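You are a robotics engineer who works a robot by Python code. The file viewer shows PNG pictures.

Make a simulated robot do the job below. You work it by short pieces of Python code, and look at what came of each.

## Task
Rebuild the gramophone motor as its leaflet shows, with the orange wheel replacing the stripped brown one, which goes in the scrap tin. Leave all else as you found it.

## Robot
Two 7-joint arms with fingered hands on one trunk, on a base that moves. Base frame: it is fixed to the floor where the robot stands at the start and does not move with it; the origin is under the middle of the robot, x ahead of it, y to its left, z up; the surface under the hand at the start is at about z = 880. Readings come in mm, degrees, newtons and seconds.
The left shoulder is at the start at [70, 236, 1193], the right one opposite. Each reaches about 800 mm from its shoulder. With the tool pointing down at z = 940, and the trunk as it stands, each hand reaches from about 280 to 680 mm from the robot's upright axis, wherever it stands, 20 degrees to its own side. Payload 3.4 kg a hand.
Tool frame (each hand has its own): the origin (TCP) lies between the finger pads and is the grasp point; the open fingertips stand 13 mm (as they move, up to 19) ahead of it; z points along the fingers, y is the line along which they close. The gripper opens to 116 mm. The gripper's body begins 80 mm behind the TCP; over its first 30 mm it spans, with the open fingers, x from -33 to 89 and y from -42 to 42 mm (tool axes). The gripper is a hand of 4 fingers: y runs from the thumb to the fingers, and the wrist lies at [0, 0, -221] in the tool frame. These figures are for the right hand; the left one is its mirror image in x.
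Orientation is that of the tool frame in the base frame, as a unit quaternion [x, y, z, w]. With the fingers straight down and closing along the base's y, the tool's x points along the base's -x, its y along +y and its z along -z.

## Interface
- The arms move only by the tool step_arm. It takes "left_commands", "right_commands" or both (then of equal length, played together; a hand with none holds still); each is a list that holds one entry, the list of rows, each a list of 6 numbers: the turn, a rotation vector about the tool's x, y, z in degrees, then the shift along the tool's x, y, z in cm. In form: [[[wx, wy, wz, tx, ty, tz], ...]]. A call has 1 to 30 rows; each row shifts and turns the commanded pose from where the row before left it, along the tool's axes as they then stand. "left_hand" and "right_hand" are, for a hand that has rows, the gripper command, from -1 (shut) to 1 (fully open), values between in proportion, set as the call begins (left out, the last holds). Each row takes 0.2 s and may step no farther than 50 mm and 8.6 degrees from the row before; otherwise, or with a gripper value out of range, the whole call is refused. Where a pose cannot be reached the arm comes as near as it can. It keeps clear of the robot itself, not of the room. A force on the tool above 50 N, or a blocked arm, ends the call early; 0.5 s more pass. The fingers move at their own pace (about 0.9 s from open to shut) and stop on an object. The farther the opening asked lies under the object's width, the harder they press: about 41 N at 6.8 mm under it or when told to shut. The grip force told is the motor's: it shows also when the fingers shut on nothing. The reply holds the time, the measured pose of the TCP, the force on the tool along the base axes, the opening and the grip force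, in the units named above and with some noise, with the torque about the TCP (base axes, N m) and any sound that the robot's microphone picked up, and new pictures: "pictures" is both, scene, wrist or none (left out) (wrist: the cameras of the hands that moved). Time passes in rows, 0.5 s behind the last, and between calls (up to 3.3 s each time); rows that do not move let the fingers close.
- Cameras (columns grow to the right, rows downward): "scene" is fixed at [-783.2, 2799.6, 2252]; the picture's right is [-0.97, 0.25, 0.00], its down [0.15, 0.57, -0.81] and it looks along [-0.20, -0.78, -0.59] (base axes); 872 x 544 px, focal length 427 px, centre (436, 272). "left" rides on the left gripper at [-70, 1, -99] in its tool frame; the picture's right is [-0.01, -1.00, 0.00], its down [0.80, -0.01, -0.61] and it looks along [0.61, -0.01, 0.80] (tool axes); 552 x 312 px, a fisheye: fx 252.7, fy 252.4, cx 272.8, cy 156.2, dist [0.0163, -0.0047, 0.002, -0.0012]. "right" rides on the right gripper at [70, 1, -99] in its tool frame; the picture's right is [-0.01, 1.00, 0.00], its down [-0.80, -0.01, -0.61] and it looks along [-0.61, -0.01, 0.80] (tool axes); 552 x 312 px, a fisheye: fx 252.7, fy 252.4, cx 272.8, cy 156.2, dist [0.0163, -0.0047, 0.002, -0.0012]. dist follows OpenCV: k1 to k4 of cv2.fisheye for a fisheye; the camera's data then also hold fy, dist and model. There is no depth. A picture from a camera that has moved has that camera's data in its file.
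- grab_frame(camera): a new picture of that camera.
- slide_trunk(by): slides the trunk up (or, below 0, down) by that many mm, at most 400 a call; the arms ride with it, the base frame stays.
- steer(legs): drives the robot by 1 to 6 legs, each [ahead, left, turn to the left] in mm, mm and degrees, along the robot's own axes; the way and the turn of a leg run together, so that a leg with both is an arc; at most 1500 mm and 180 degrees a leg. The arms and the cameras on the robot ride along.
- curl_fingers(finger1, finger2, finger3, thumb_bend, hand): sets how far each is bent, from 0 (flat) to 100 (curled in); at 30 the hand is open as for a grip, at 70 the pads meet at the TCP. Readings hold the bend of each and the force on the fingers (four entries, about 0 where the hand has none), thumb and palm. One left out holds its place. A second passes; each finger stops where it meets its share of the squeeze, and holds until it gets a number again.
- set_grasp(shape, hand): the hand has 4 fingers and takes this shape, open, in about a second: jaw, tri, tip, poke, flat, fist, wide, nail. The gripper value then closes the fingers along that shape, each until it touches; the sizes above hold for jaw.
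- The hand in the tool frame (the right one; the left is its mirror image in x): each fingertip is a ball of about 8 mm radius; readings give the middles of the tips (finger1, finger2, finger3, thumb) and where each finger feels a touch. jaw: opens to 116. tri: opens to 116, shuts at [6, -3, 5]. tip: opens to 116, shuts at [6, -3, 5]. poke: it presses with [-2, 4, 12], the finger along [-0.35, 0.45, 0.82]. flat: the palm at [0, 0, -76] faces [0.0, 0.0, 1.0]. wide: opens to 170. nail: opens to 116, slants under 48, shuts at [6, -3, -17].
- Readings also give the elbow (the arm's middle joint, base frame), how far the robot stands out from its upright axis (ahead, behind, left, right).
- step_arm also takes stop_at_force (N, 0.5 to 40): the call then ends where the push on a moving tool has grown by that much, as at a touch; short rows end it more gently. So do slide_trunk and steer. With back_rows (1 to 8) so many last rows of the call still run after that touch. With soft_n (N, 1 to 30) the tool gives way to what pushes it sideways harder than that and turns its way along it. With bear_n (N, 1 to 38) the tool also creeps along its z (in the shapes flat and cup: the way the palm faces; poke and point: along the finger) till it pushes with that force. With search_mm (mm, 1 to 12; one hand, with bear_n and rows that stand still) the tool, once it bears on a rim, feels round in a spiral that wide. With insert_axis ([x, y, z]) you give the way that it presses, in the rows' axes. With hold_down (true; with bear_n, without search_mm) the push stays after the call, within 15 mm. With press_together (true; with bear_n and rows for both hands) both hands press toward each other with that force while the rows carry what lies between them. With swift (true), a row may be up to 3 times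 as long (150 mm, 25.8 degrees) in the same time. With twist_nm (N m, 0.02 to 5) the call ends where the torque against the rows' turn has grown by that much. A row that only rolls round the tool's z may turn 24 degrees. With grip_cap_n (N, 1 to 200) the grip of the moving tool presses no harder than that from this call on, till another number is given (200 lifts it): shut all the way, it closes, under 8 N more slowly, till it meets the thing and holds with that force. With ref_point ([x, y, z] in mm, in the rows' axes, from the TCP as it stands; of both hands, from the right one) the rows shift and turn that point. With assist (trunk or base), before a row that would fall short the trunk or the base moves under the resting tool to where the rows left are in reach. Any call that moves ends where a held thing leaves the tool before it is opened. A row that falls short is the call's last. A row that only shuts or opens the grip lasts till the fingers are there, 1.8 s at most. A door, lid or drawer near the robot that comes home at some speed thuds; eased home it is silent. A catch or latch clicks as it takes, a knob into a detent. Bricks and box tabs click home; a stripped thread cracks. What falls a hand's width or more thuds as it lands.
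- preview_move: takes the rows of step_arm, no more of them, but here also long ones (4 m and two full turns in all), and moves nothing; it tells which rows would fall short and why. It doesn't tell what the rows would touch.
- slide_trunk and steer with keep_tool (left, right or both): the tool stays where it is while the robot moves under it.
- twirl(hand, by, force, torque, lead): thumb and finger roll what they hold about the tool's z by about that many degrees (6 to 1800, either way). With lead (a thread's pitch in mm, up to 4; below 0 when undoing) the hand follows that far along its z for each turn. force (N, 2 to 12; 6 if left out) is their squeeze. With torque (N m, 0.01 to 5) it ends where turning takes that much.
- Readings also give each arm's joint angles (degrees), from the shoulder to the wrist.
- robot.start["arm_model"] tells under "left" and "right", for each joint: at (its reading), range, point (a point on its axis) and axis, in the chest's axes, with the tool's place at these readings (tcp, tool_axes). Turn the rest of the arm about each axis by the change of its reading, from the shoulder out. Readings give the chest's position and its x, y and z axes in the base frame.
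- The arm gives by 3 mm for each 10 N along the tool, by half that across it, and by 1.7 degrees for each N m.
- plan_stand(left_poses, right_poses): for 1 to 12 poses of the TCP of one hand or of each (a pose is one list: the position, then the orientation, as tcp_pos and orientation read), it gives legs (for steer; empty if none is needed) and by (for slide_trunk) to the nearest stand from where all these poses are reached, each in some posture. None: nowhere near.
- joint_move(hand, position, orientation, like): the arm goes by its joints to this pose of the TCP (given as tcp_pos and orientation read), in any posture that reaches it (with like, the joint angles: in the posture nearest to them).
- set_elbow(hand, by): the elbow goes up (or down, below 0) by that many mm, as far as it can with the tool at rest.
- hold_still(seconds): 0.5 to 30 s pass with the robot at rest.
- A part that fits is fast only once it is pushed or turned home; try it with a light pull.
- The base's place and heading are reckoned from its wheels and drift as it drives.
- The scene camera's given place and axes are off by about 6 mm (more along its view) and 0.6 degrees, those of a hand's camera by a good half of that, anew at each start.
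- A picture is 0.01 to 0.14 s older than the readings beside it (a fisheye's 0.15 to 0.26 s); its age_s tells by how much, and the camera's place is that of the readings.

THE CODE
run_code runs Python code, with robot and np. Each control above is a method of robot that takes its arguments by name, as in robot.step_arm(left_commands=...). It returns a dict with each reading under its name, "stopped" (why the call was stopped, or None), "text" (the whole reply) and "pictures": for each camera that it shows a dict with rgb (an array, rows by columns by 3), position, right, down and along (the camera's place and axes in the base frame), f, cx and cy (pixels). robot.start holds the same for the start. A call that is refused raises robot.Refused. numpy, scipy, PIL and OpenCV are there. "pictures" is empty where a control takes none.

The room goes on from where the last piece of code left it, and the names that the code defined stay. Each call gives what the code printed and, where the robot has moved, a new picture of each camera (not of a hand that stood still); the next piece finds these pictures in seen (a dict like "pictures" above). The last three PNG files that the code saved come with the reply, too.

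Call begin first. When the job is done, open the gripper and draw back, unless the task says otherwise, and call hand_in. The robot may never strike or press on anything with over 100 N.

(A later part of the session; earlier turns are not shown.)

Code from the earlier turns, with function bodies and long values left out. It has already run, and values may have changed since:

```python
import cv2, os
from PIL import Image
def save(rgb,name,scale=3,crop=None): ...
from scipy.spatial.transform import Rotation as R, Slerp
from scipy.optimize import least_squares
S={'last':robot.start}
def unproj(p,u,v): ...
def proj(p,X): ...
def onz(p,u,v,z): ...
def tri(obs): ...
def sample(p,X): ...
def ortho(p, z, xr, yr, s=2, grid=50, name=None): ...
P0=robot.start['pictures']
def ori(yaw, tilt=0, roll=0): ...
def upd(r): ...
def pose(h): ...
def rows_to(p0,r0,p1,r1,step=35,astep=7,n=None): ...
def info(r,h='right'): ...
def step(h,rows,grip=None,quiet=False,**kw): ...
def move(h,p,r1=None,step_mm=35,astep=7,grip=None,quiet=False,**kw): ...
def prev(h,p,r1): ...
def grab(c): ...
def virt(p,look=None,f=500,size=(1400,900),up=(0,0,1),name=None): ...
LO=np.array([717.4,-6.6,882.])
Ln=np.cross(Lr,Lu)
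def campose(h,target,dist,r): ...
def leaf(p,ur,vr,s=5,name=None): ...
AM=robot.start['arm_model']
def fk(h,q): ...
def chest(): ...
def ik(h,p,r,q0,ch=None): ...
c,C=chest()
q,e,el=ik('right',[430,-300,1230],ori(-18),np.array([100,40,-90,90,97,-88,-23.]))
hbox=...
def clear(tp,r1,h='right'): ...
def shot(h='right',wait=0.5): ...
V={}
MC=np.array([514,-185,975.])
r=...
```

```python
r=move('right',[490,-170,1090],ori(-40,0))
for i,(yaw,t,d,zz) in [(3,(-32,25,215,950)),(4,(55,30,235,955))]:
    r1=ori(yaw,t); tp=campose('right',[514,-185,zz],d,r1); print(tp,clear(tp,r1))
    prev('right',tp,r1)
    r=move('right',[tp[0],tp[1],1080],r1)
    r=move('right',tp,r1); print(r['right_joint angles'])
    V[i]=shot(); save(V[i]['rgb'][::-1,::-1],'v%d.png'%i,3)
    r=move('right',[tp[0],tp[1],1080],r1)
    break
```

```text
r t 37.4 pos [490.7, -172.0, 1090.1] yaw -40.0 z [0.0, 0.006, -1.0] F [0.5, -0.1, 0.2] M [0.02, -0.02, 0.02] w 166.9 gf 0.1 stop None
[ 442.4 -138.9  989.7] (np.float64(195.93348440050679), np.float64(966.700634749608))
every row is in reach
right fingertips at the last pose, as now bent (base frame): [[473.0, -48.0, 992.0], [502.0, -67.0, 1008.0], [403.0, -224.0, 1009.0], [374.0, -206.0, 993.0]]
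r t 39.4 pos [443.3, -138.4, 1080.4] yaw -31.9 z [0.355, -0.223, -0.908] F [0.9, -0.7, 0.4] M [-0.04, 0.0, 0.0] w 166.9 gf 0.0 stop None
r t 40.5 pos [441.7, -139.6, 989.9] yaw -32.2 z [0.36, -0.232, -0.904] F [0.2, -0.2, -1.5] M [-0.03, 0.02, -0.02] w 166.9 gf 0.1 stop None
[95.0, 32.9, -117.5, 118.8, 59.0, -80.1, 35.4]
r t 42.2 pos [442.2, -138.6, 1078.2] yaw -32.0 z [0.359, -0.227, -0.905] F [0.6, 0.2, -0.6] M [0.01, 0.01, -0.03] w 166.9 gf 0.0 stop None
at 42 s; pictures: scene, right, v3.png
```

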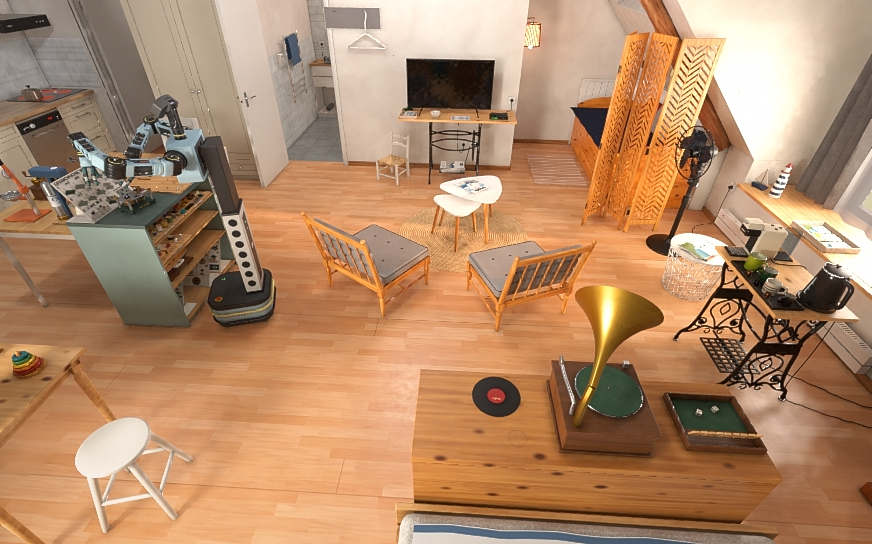

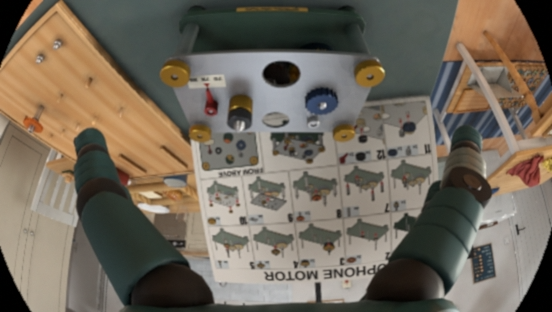

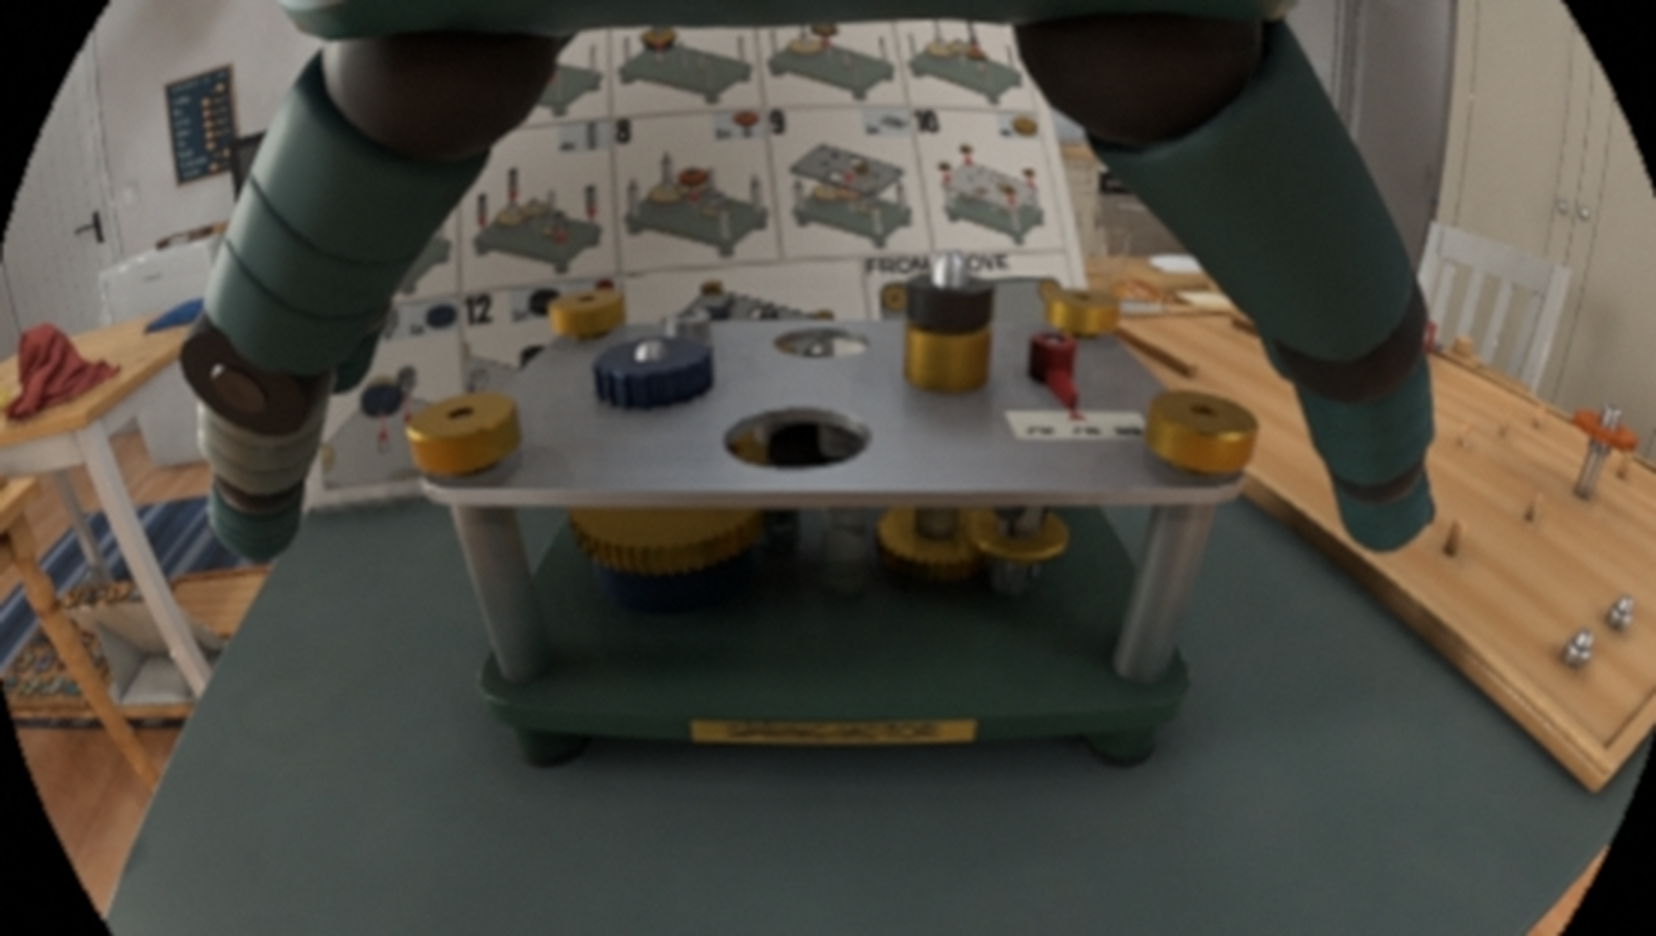

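```python
r=move('right',[430,-330,1090],ori(-18,0))
for i,(tg,yaw,t,d) in [(5,([380,-480,890],-18,-15,230)),(6,([380,-600,900],-18,-15,230)),(7,([380,-530,900],-90,-5,230))]:
    r1=ori(yaw,t); tp=campose('right',tg,d,r1); print(tp,clear(tp,r1))
    r=move('right',tp,r1); print(r['right_joint angles'])
    V[i]=shot(); save(V[i]['rgb'],'v%d.png'%i,3)
```

```text
r t 44.8 pos [428.9, -330.9, 1090.0] yaw -18.1 z [0.0, 0.002, -1.0] F [0.2, 0.2, 0.0] M [0.01, 0.05, 0.01] w 166.9 gf 0.0 stop None
[ 337.2 -464.8  989. ] (np.float64(209.9400717147212), np.float64(970.8045537179535))
r t 46.6 pos [338.4, -465.1, 991.1] yaw -18.0 z [-0.25, 0.082, -0.965] F [-0.2, 0.2, 0.5] M [-0.01, 0.01, -0.02] w 166.9 gf 0.0 stop None
[99.0, 89.0, -117.4, 99.7, 94.3, -85.1, -62.5]
[ 337.2 -584.8  999. ] (np.float64(181.39144438157822), np.float64(980.8045537179535))
r t 48.6 pos [337.8, -585.3, 996.2] yaw -17.9 z [-0.246, 0.081, -0.966] F [0.2, -0.1, 0.1] M [0.0, 0.03, 0.0] w 166.9 gf 0.0 stop None
[95.6, 86.3, -114.9, 74.1, 97.1, -86.4, -85.6]
[ 381.3 -468.1  989.6] (np.float64(104.45665584132013), np.float64(976.7835957345194))
r t 51.9 pos [379.8, -467.4, 990.9] yaw -90.3 z [-0.003, 0.088, -0.996] F [0.3, -1.1, 0.4] M [0.02, -0.02, 0.01] w 166.9 gf 0.1 stop None
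[91.6, 91.8, -109.4, 101.7, 91.4, -71.8, 9.1]
at 52 s; pictures: scene, right, v5.png, v6.png, v7.png
```

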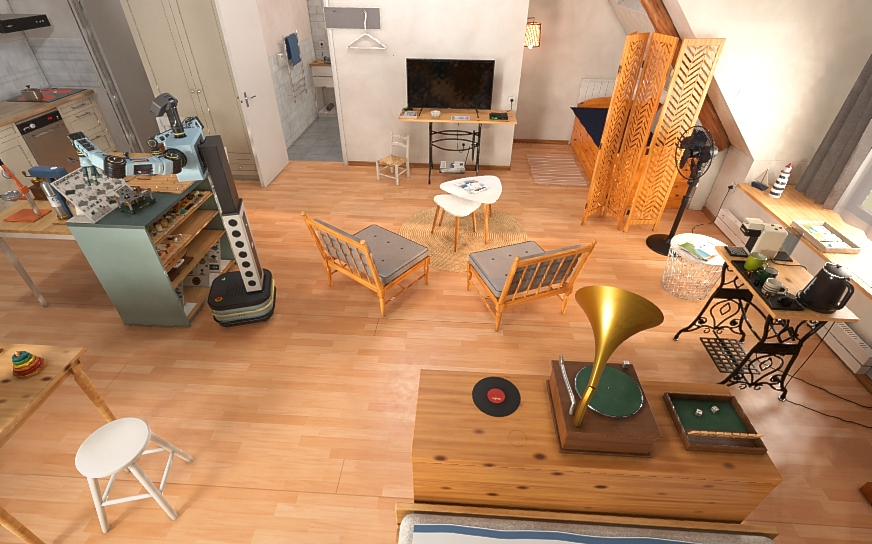

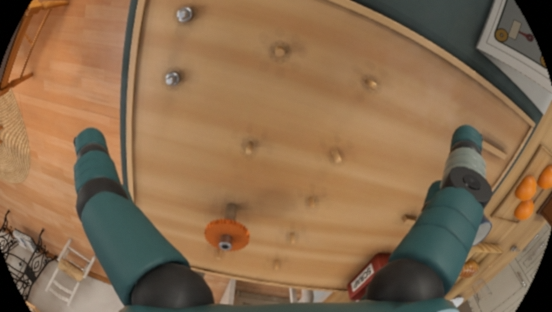

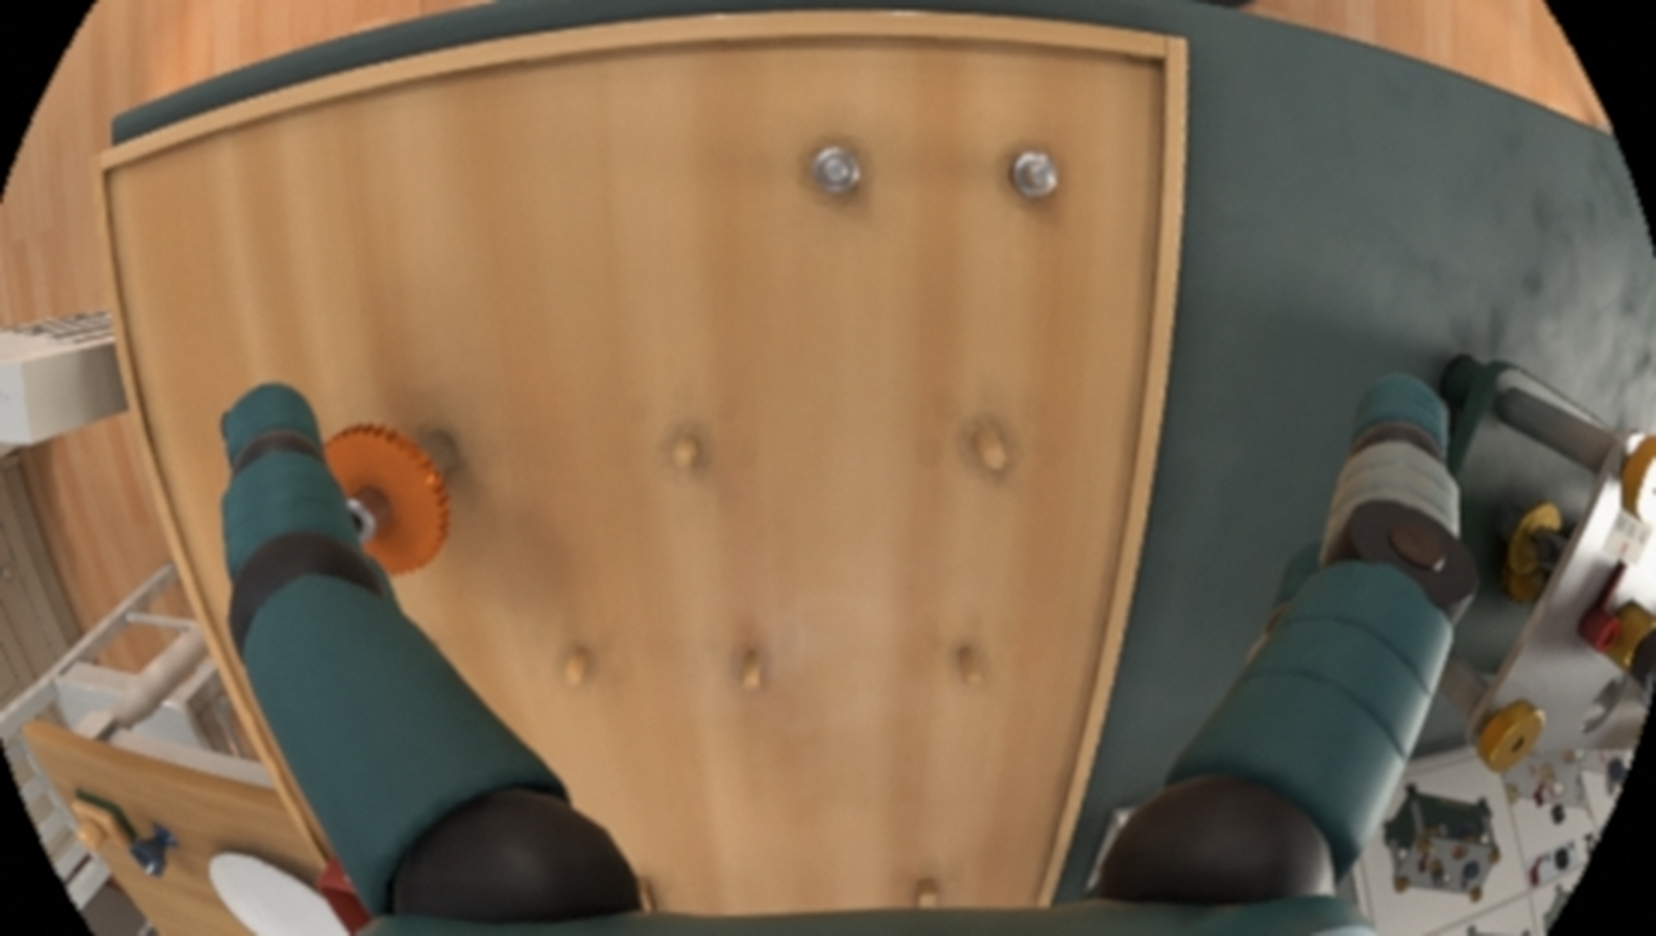

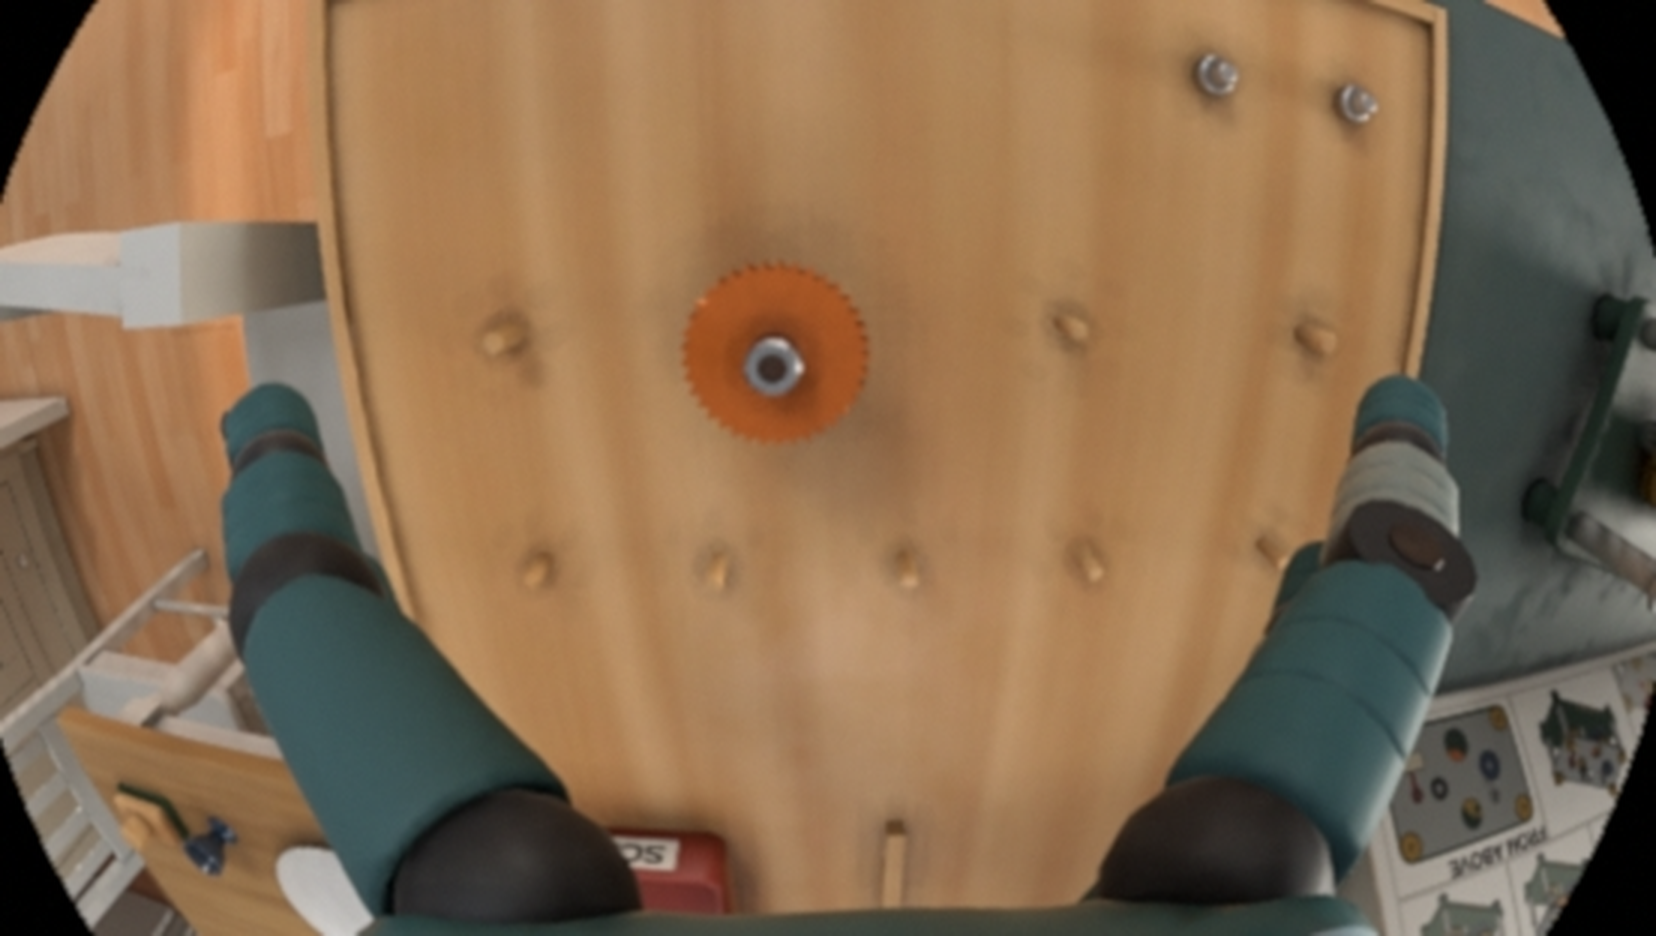

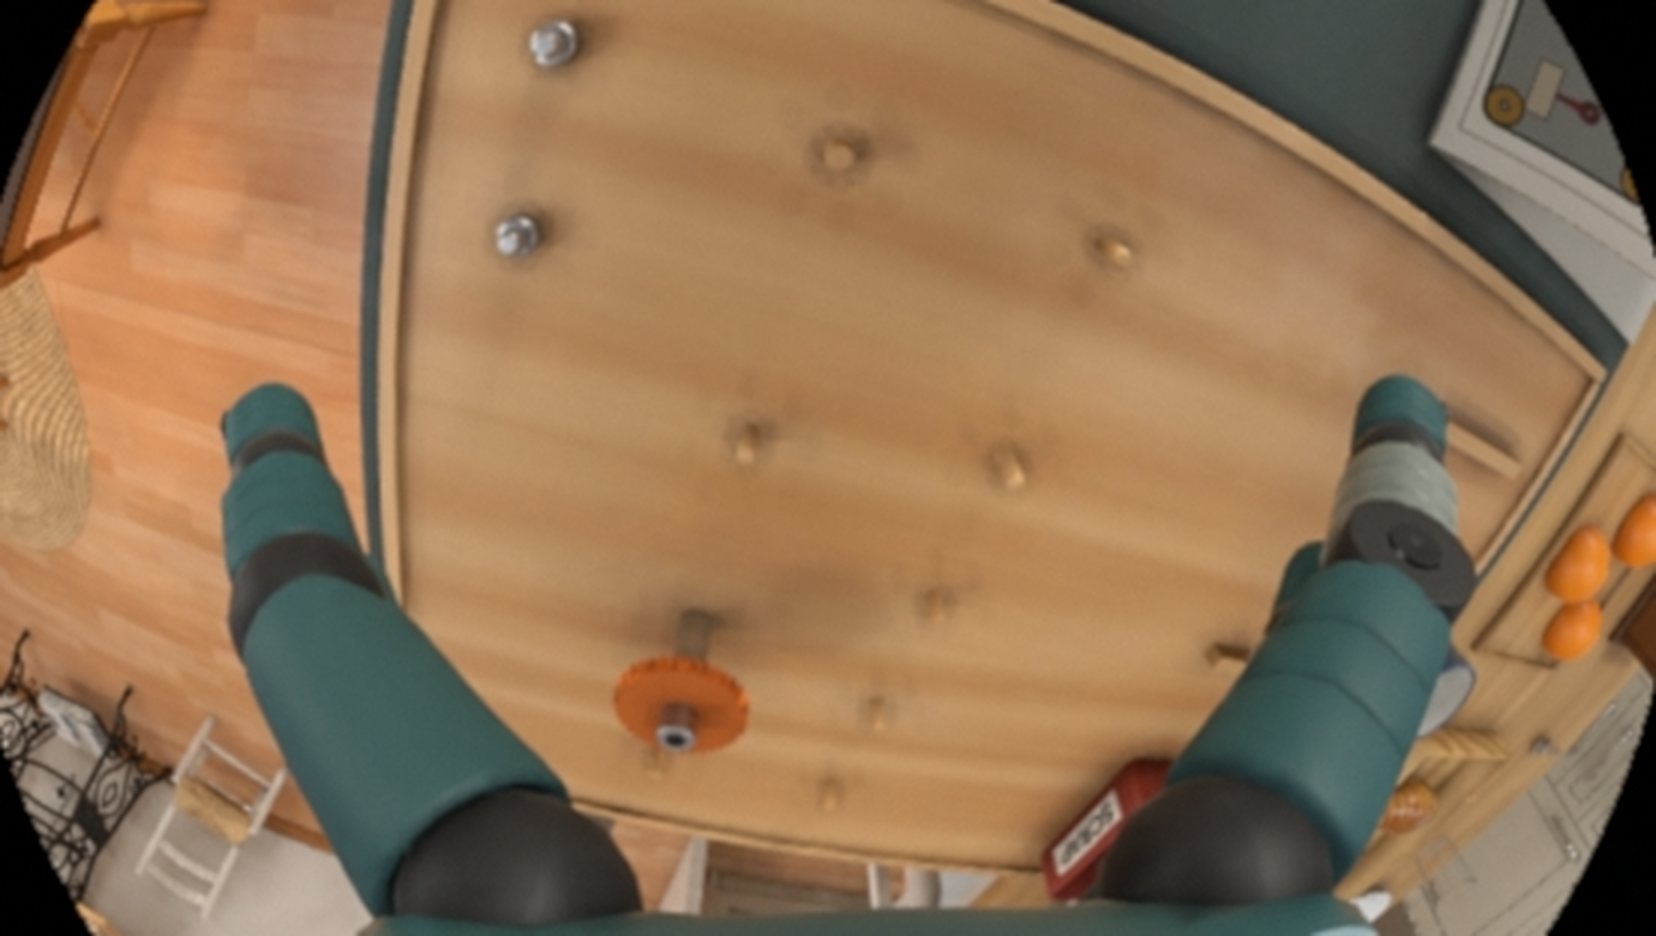

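```python
def o3(U,Vv): return ((U+0.5)/3-0.5,(Vv+0.5)/3-0.5)
def o3r(U,Vv): return o3(1655-U,935-Vv)
OBS={
'FR':{0:o3(482,303),1:o3(860,101),2:o3(576,667),3:o3r(1204,411)},
'FL':{0:o3(1153,307),1:o3(1099,630),2:o3(753,131),3:o3r(461,413)},
'BR':{0:o3(533,631),1:o3(509,302),2:o3(854,750),3:o3r(1083,297)},
'BL':{0:o3(1099,632),1:o3(822,742),2:o3(1123,296),3:o3r(587,299)},
'ptr':{0:o3(585,493),1:o3(705,288),2:o3(752,666),3:o3r(1053,341)},
'pawl':{0:o3(978,573),1:o3(825,638),2:o3(980,397)},
'winF':{0:o3(849,340),1:o3(961,434),2:o3(708,415),3:o3r(798,437)},
'winB':{0:o3(830,579),1:o3(733,526),2:o3(937,512),3:o3r(821,344)},
'lab1':{0:o3(653,395),1:o3(834,296),2:o3(700,578),3:o3r(1005,411)},
'lab2':{0:o3(650,335),1:o3(888,269),2:o3(651,562),3:o3r(1017,439)},
'orange':{6:o3(773,367),7:o3(675,737)},
's1':{5:o3(1035,173),6:o3(1358,103),7:o3(553,44)},
's2':{5:o3(836,170),6:o3(1217,74),7:o3(516,237)},
}
def corr(p,x):
    q=dict(p); B=np.array([p['right'],p['down'],p['along']]).T
    B2=B@R.from_rotvec(np.radians(x[3:6])).as_matrix()
    q['position']=p['position']+B@x[:3]; q['right'],q['down'],q['along']=B2.T
    return q
names=list(OBS); X0=np.array([tri([(V[i],*uv) for i,uv in OBS[n].items()])[0] for n in names])
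def res(x):
    X=x[6:].reshape(-1,3); out=[x[:3]/3*0.4,x[3:6]/0.35*0.4]
    Vc={i:corr(V[i],x) for i in V}
    for n,Xi in zip(names,X):
        for i,uv in OBS[n].items(): out.append(proj(Vc[i],Xi)-uv)
    return np.concatenate(out)
x0=np.r_[np.zeros(6),X0.ravel()]; print('before',np.sqrt((res(x0)[6:]**2).mean()))
s=least_squares(res,x0,loss='soft_l1',f_scale=0.7); print('after',np.sqrt((s.fun[6:]**2).mean()),np.round(s.x[:6],2).tolist())
cov=np.linalg.inv(s.jac.T@s.jac)*0.4**2; print(np.round(np.sqrt(np.diag(cov))[:9],2).tolist())
CAL={'right':s.x[:6].copy(),'left':np.zeros(6)}
PT=dict(zip(names,s.x[6:].reshape(-1,3)))
for n in names: print(n,PT[n])
for a,b in [('FR','FL'),('BR','BL'),('FR','BR'),('FL','BL')]: print(a,b,np.linalg.norm(PT[a]-PT[b]),np.degrees(np.arctan2(*(PT[b]-PT[a])[1::-1])))
```

```text
before 1.916256870281032
after 0.46914225727904807 [-4.62, -3.03, -2.58, 0.05, 0.51, -0.85]
[0.65, 0.62, 1.13, 0.16, 0.18, 0.15, 0.49, 0.37, 0.54]
FR [ 425.  -229.7  987.4]
FL [511.6 -89.7 985.9]
BR [ 505.6 -279.8  987.1]
BL [ 592.7 -139.9  986. ]
ptr [ 480.  -238.4  985.3]
pawl [ 554.6 -161.6  985.3]
winF [ 484.2 -160.5  973.1]
winB [ 541.4 -200.4  972.7]
lab1 [ 469.3 -210.5  974.5]
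lab2 [ 456.  -202.4  974.3]
orange [ 330.5 -597.7  947. ]
s1 [ 306.9 -398.2  897.6]
s2 [ 291.2 -450.7  897.3]
FR FL 164.59021184849496 58.25595579471808
BR BL 164.77636286245198 58.079115132237234
FR BR 94.9177298035224 -31.85836320986896
FL BL 95.42571290850641 -31.744491185944828
at 52 s; pictures: none, as the robot has not moved
```

```python
def C_(p): return corr(p,CAL[p.get('h','right')])
def zoom(p,X,half=30,px=450,circles=(),pts=(),up=(0,0,1),label=None,gam=1.0):
    # virtual pinhole view centred on X, +-half mm
    X=np.array(X,float); d=np.linalg.norm(X-p['position'])
    a=(X-p['position'])/d
    if abs(a@np.array(up))>0.97: up=p['down']
    v=virt(p,look=X,f=px/2*d/half,size=(px,px),up=up)
    im=np.ascontiguousarray((255*(v['rgb']/255.)**gam).astype(np.uint8))
    for c in circles:
        cen,rad=c[:2]; col=c[2] if len(c)>2 else (0,255,0)
        t=np.linspace(0,2*np.pi,48,endpoint=False); Q=np.array(cen)+rad*np.c_[np.cos(t),np.sin(t),0*t]
        for u in proj(v,Q): cv2.circle(im,(int(round(u[0]*8)),int(round(u[1]*8))),7,col,-1,cv2.LINE_AA,3)
    for q in pts:
        u=proj(v,np.array(q,float)); cv2.drawMarker(im,(int(round(u[0])),int(round(u[1]))),(255,0,255),cv2.MARKER_CROSS,9,1)
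    if label: cv2.putText(im,label,(5,16),0,0.5,(255,255,255),1)
    v['im']=im
    return v
def sheet(vs,name,cols=3):
    ims=[v['im'] if isinstance(v,dict) else v for v in vs]
    while len(ims)%cols: ims.append(np.zeros_like(ims[0]))
    Image.fromarray(np.vstack([np.hstack(ims[i:i+cols]) for i in range(0,len(ims),cols)])).save(name)
Z=lambda P,z:np.array([P[0],P[1],z],float)
vs=[]
for n in ['FR','FL','BR','BL']:
    for i in range(4):
        vs.append(zoom(C_(V[i]),Z(PT[n],982),20,350,[(PT[n],12),(PT[n]-[0,0,8],12,(0,255,255))],[PT[n]],label=f'{n} {i}'))
sheet(vs,'a.png',4)
ortho(C_(V[0]),973.5,(400,620),(-305,-65),5,grid=20,name='b.png')
v3=virt(C_(V[3]),look=[505,-180,965],f=1300,size=(1500,800),name='c.png')
```

```text
at 52 s; pictures: a.png, b.png, c.png
```

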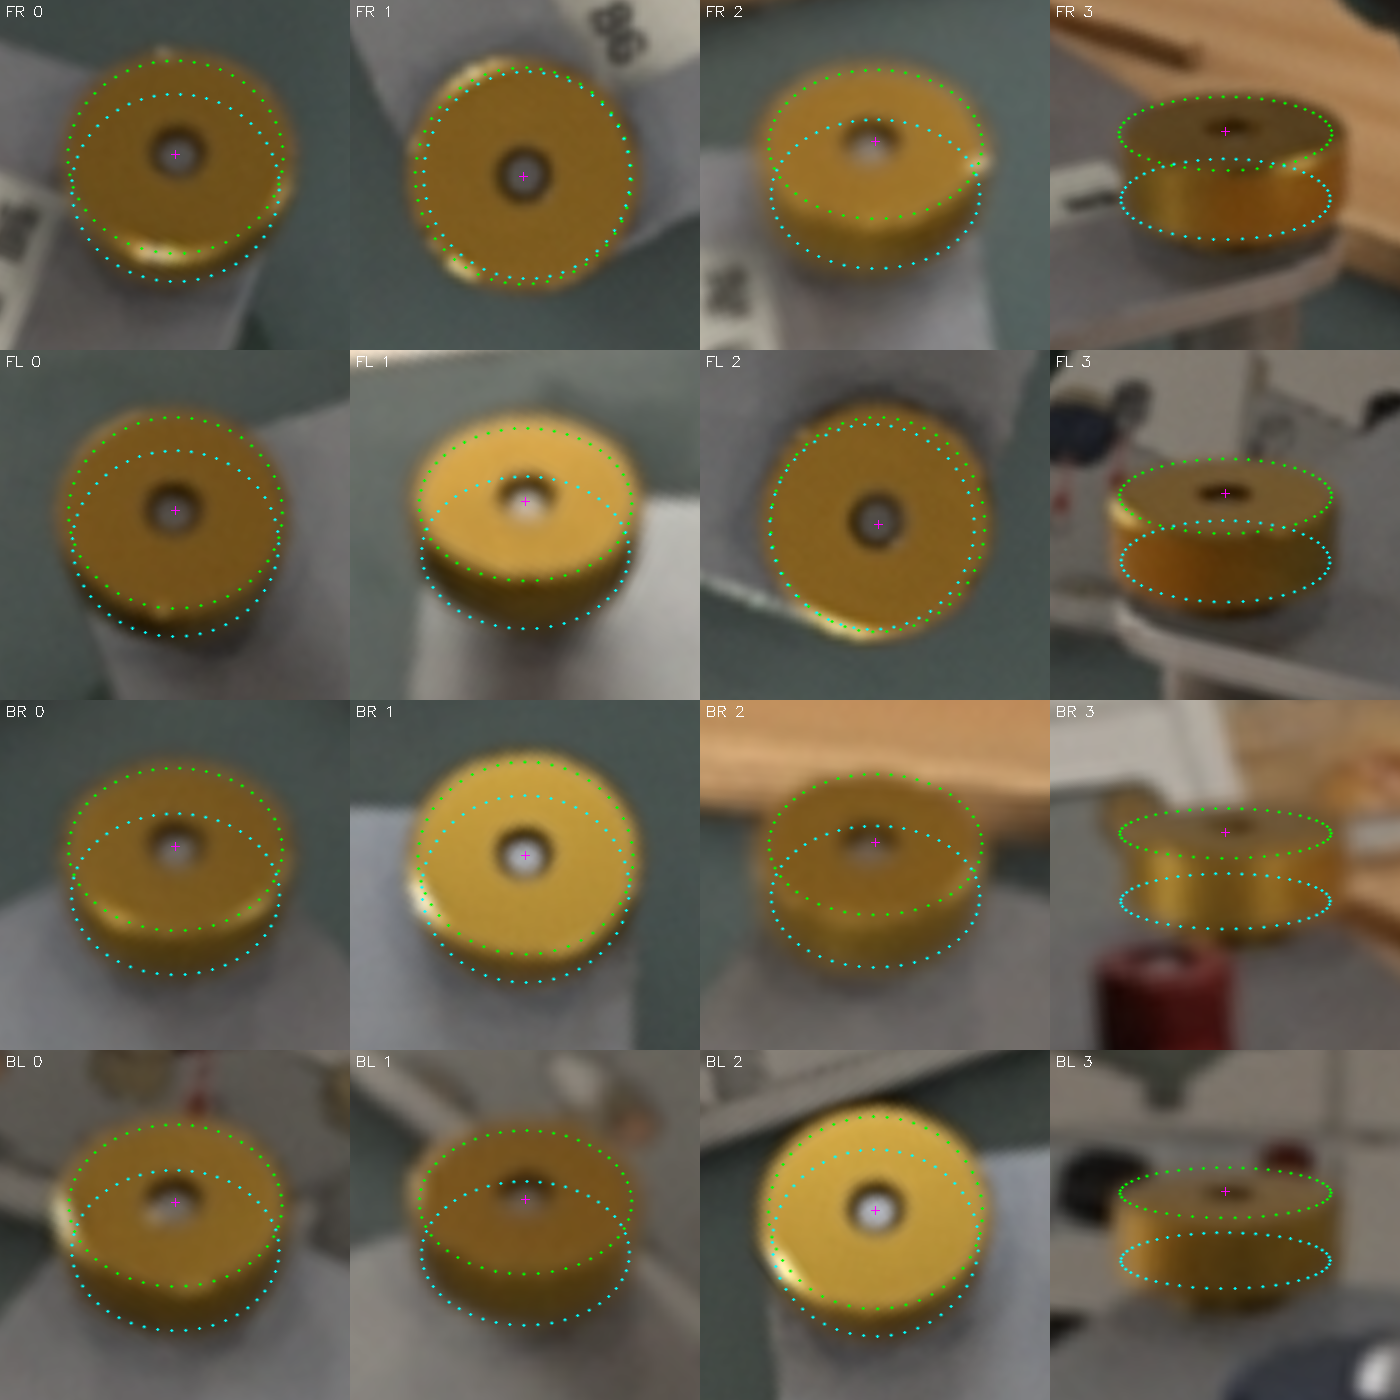

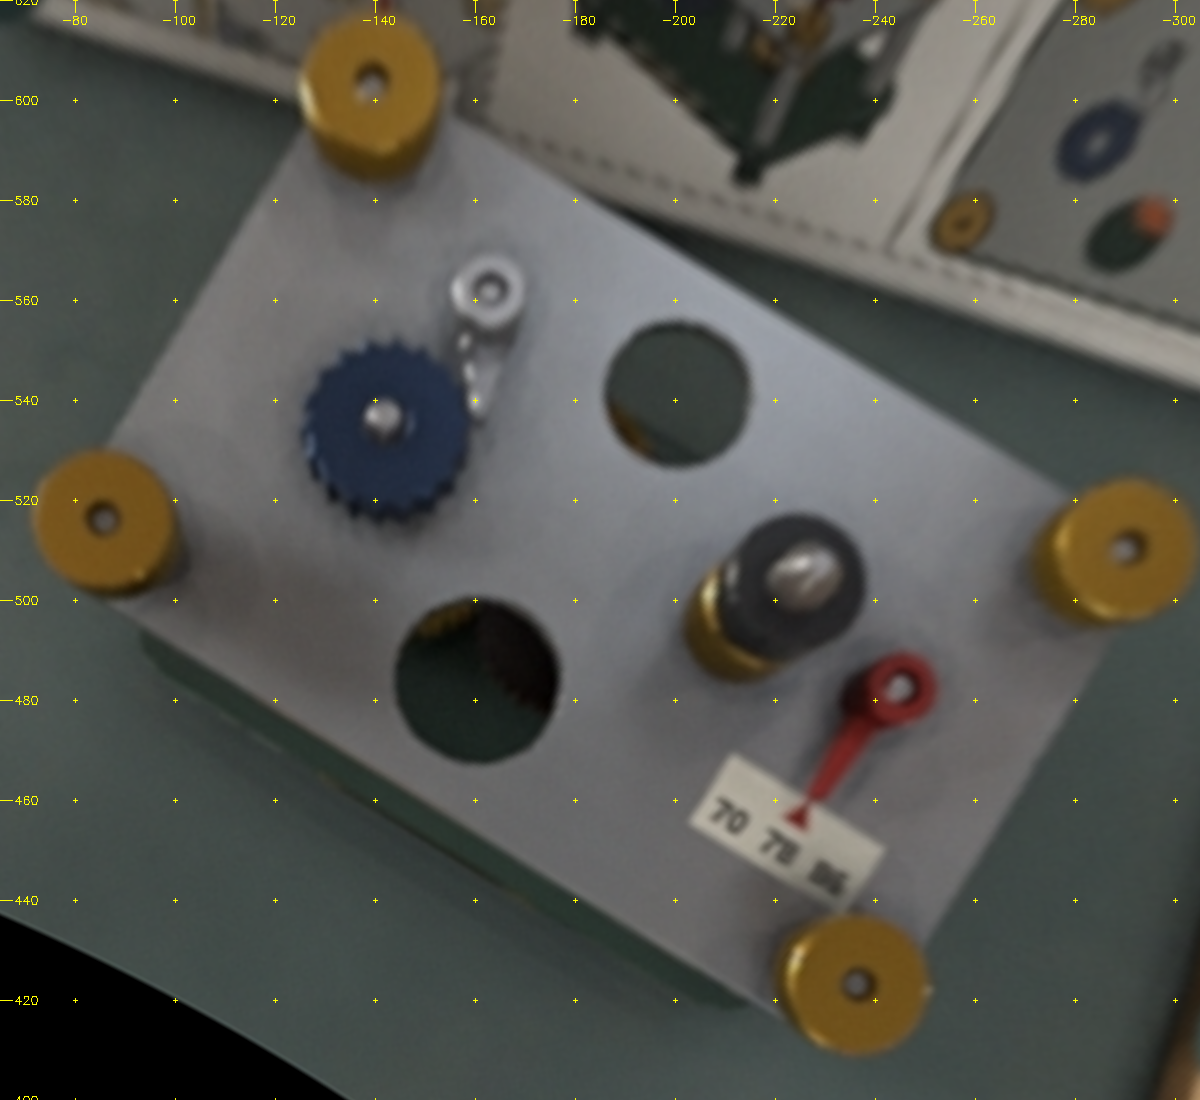

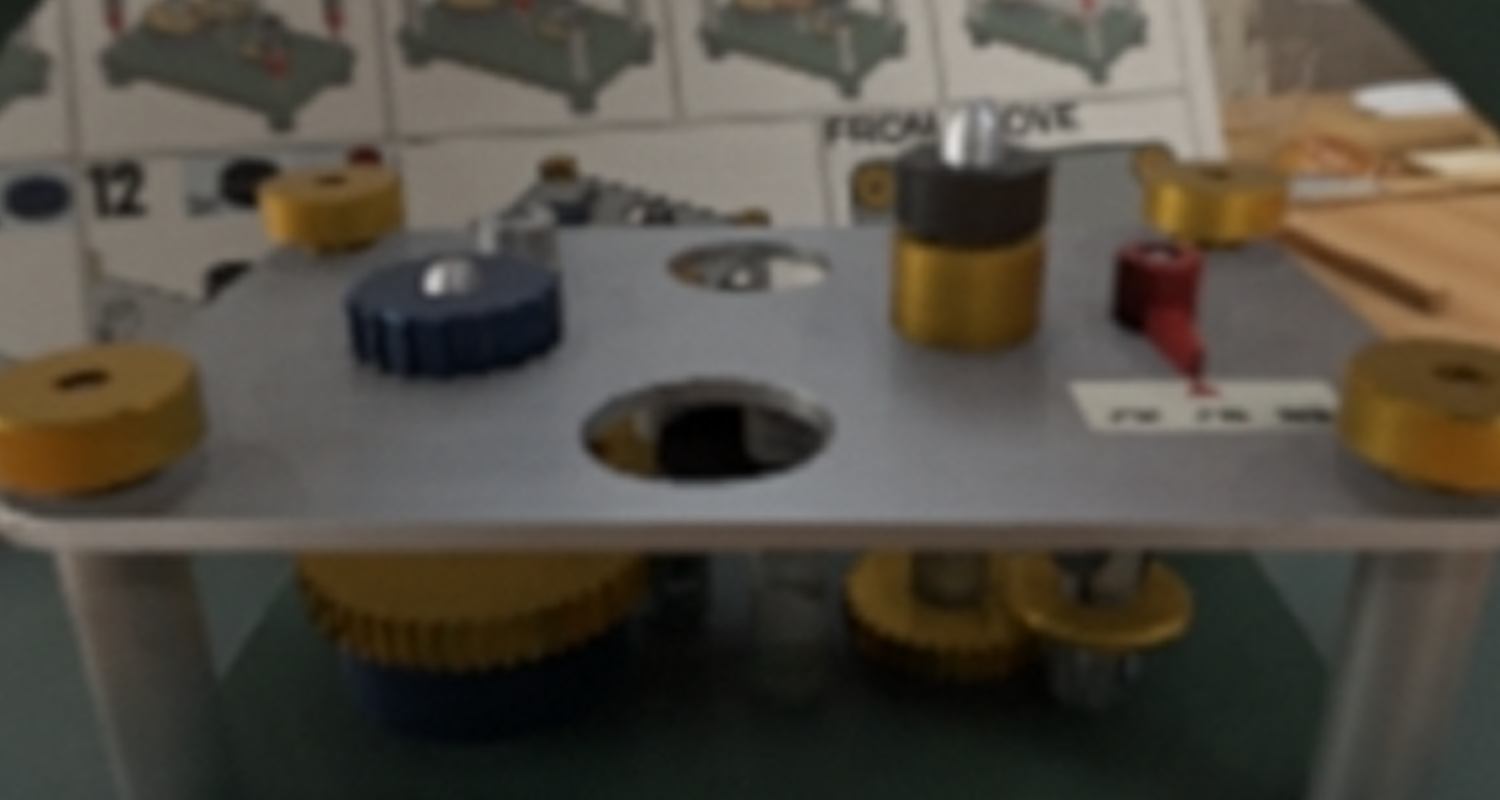

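```python
Vc={i:C_(V[i]) for i in V}
print('spindle top',tri([(Vc[0],*o3(682,528)),(Vc[1],*o3(765,427)),(Vc[2],*o3(781,642)),(Vc[3],*o3r(949,258))]))
print('collar top',tri([(Vc[0],*o3(687,516)),(Vc[1],*o3(766,412)),(Vc[2],*o3(782,625)),(Vc[3],*o3r(950,283))]))
print('arbor top',tri([(Vc[0],*o3(1006,470)),(Vc[1],*o3(927,610)),(Vc[2],*o3(875,337)),(Vc[3],*o3r(651,343))]))
print('ratchet top',tri([(Vc[0],*o3(1000,463)),(Vc[1],*o3(924,598)),(Vc[2],*o3(873,333)),(Vc[3],*o3r(653,360))]))
pegobs={
'A1':[(5,993,458),(6,1325,343),(7,838,155)],
'A2':[(5,685,458),(6,1077,328),(7,745,449)],
'A4':[(6,497,344),(7,651,775)],
'B1':[(5,975,675),(7,1122,256)],
'B2':[(5,750,681),(6,1097,572),(7,1014,477)],
'B3':[(5,572,677),(6,908,578),(7,938,612)],
'B4':[(6,716,580),(7,877,724)],
'B5':[(6,534,579),(7,829,803)],
}
PEG={}
for n,o in pegobs.items():
    X,e=tri([(Vc[i],*o3(u,v)) for i,u,v in o]); PEG[n]=X; print(n,X,e)
print('tray corner',tri([(Vc[5],*o3(1186,38)),(Vc[6],*o3(1447,9))]))
print('orange disc',tri([(Vc[6],*o3(776,353)),(Vc[7],*o3(681,708))]), 'foot',onz(Vc[7],*o3(696,622),888))
vs=[]
SP=np.array([494.5,-214.5,0]); AR=np.array([530,-142.5,0])
for i in range(4): vs.append(zoom(Vc[i],Z(SP,990),28,350,[(Z(SP,1000),11),(Z(SP,990),11,(0,255,255)),(Z(SP,973.5),11,(255,255,0)),(Z(SP,1006),4.5)],label=f'sp {i}',gam=0.7))
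for i in range(4): vs.append(zoom(Vc[i],Z(AR,980),28,350,[(Z(AR,982),16),(Z(AR,973.5),16,(255,255,0)),(Z(AR,986),3.5)],label=f'ar {i}',gam=0.7))
O=PT['orange']
for p_ in [Vc[5],Vc[6],Vc[7],Vc[3]]: vs.append(zoom(p_,Z(O,920),45,350,[(Z(O,947),6),(Z(O,935),20,(255,255,0)),(Z(O,888),6,(0,255,255))],label='or',gam=0.7))
for p_ in [Vc[5],Vc[6],Vc[7],Vc[3]]: vs.append(zoom(p_,Z(PEG['A1'],895),25,350,[(Z(PEG['A1'],888),4,(0,255,255))],[PEG['A1']],label='A1',gam=0.7))
sheet(vs,'a.png',4)
```

```text
spindle top (array([ 495. , -212.3, 1007.2]), [1.2, 0.2, 1.2, 0.9])
collar top (array([ 494.9, -212.6, 1000.2]), [0.7, 0.7, 1.4, 1.3])
arbor top (array([ 530.6, -142.1,  986.4]), [0.4, 0.2, 0.6, 0.7])
ratchet top (array([ 530.4, -142.5,  981.5]), [0.4, 0.2, 0.5, 0.4])
A1 [ 381.  -430.6  904.1] [1.2, 0.2, 1.4]
A2 [ 354.6 -516.2  903.6] [0.9, 0.3, 0.8]
A4 [ 305.6 -676.1  909.5] [1.4, 1.0]
B1 [ 458.1 -452.9  903.4] [0.3, 0.3]
B2 [ 435.8 -524.5  904.9] [0.6, 0.3, 0.3]
B3 [ 419.2 -585.1  901.5] [1.5, 0.4, 1.6]
B4 [ 400.3 -643.4  903.5] [0.4, 0.3]
B5 [ 382.3 -702.7  903.8] [0.9, 0.6]
tray corner (array([ 277.6, -340. ,  893.9]), [0.1, 0.1])
orange disc (array([ 330.5, -597.8,  934.3]), [0.3, 0.2]) foot [ 329.4 -601.9  888. ]
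at 52 s; pictures: a.png
```

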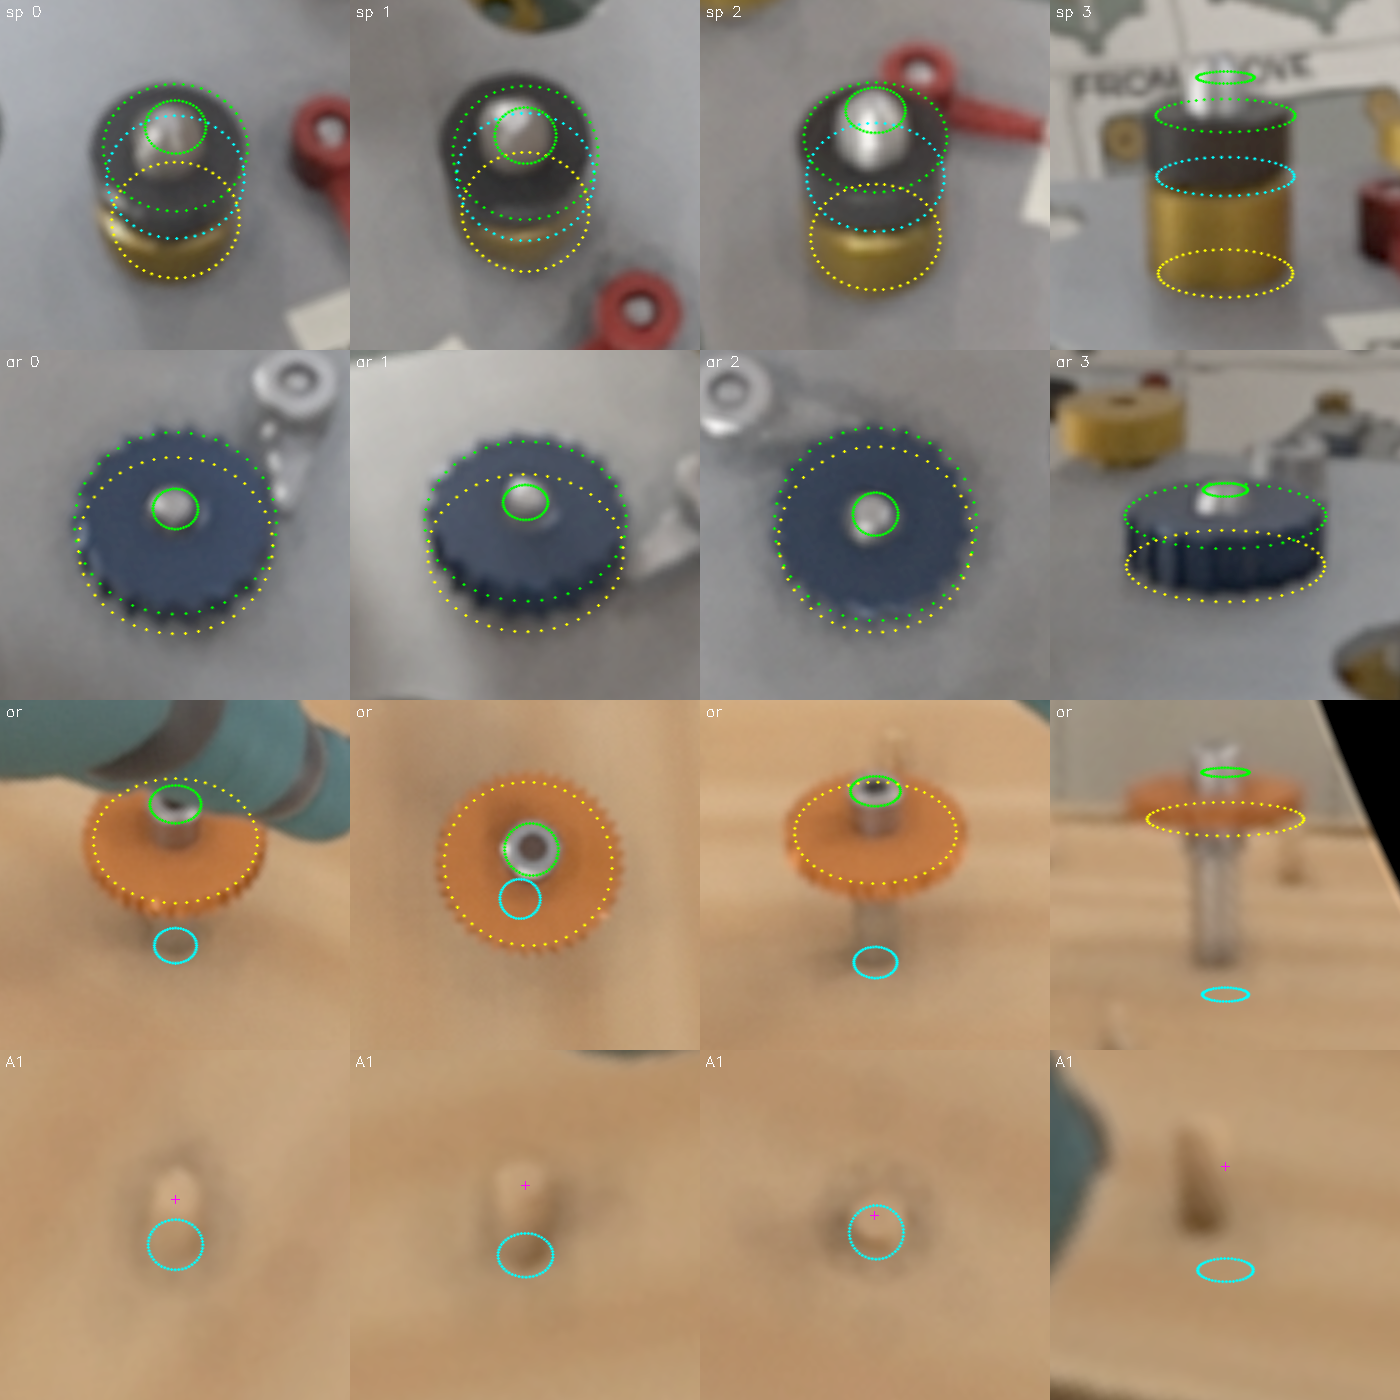

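```python
V[8]=dict(P0['right']); V[8]['h']='right'
OBS['orange'][3]=o3r(1612,407); OBS['orange'][0]=o3(14,562); OBS['orange'][8]=o3(214,134)
OBS['s1'][0]=o3(177,284); OBS['s2'][0]=o3(116,325); OBS['s1'][3]=o3r(1581,638); OBS['s2'][3]=o3r(1623,603); OBS['s1'][8]=o3(602,8)
OBS['BR'][5]=o3(1519,742); OBS['BR'][8]=o3(855,457); OBS['FR'][8]=o3(985,296); OBS['BL'][8]=o3(1100,581); OBS['ptr'][8]=o3(951,407); OBS['winF'][8]=o3(1107,405); OBS['winB'][8]=o3(1008,498)
OBS['tc']={5:o3(1186,38),6:o3(1447,9),0:o3(238,149)}
OBS['lc']={0:o3(517,722),1:o3(292,270),2:o3(1019,744),7:o3(1430,146),8:o3(644,461)}
OBS['lnut1']={0:o3(559,756),1:o3(296,335),7:o3(1504,105),8:o3(676,499),2:o3(1127,800)}
OBS['lnut2']={0:o3(744,845),1:o3(448,482),8:o3(801,609),2:o3(1207,661)}
OBS['lnut2'].pop(1)
OBS['lnut3']={0:o3(734,732),1:o3(448,482),8:o3(812,532),2:o3(1118,592)}
OBS['lnut1'].pop(2)
def calib(OBS,V,h='right',free_view=True,intr=False):
    names=list(OBS); ids=sorted({i for n in names for i in OBS[n]})
    X0=np.array([tri([(corr(V[i],CAL[h]),*uv) for i,uv in OBS[n].items()])[0] for n in names])
    nv=len(ids)
    def res(x):
        W=x[6:6+6*nv].reshape(-1,6); X=x[6+6*nv:].reshape(-1,3); out=[x[:3]/3*0.4,x[3:6]/0.35*0.4,(W/[.4,.4,.4,.12,.12,.12]*0.4).ravel()]
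        Vc={i:corr(V[i],x[:6]+W[k]) for k,i in enumerate(ids)}
        for n,Xi in zip(names,X):
            for i,uv in OBS[n].items(): out.append(proj(Vc[i],Xi)-uv)
        return np.concatenate(out)
    s=least_squares(res,np.r_[CAL[h],np.zeros(6*nv),X0.ravel()],loss='soft_l1',f_scale=0.7)
    e=s.fun[6+6*nv:].reshape(-1,2); print('rms',np.sqrt((e**2).mean()),np.round(s.x[:6],2).tolist())
    cov=np.linalg.inv(s.jac.T@s.jac)*0.4**2; print('sd',np.round(np.sqrt(np.diag(cov))[:6],2).tolist())
    k=0
    for n in names:
        for i in OBS[n]:
            if np.linalg.norm(e[k])>1: print('  big',n,i,e[k])
            k+=1
    for k,i in enumerate(ids): print(i,np.round(s.x[6+6*k:12+6*k],2).tolist())
    return s.x[:6],dict(zip(names,s.x[6+6*nv:].reshape(-1,3)))
cal,PT2=calib(OBS,V)
for n in PT2: print(n,PT2[n])
```

```text
rms 0.38031719476662845 [-3.43, -3.45, -3.7, 0.03, 0.19, 0.02]
sd [0.41, 0.65, 1.07, 0.12, 0.09, 0.09]
  big BL 8 [0.3 1.2]
  big tc 6 [-1.8  0.4]
  big tc 0 [-1.2 -2.1]
  big lc 0 [0.4 0.9]
0 [0.04, 0.19, -0.02, -0.02, -0.15, -0.11]
1 [-0.38, -0.27, -0.42, 0.14, -0.04, -0.09]
2 [-0.33, 0.01, -0.24, -0.07, -0.02, 0.06]
3 [0.19, -0.56, 0.2, 0.06, 0.13, 0.15]
5 [0.48, 0.27, 0.34, -0.04, 0.0, 0.11]
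6 [0.04, -0.6, -0.09, 0.11, -0.04, 0.01]
7 [-0.13, 0.21, 0.22, -0.02, 0.01, -0.08]
8 [0.05, 0.6, -0.06, -0.17, 0.16, -0.03]
FR [ 423.2 -229.6  985.6]
FL [512.8 -89.2 985.7]
BR [ 504.  -281.3  985.9]
BL [ 593.8 -141.2  985.5]
ptr [ 478.8 -239.1  983.8]
pawl [ 555.2 -162.6  984.4]
winF [ 484.1 -160.2  972.2]
winB [ 541.3 -201.5  971.7]
lab1 [ 468.3 -210.7  973.1]
lab2 [ 455.2 -202.2  972.9]
orange [ 328.9 -596.7  947. ]
s1 [ 308.6 -396.6  898.7]
s2 [ 292.  -448.9  898.8]
tc [ 280.2 -334.2  888.2]
lc [ 577.6 -407.9  887.8]
lnut1 [ 594. -387.  905.]
lnut2 [ 648.3 -310.   948.9]
lnut3 [ 623.8 -302.2  903.1]
at 52 s; pictures: none, as the robot has not moved
```

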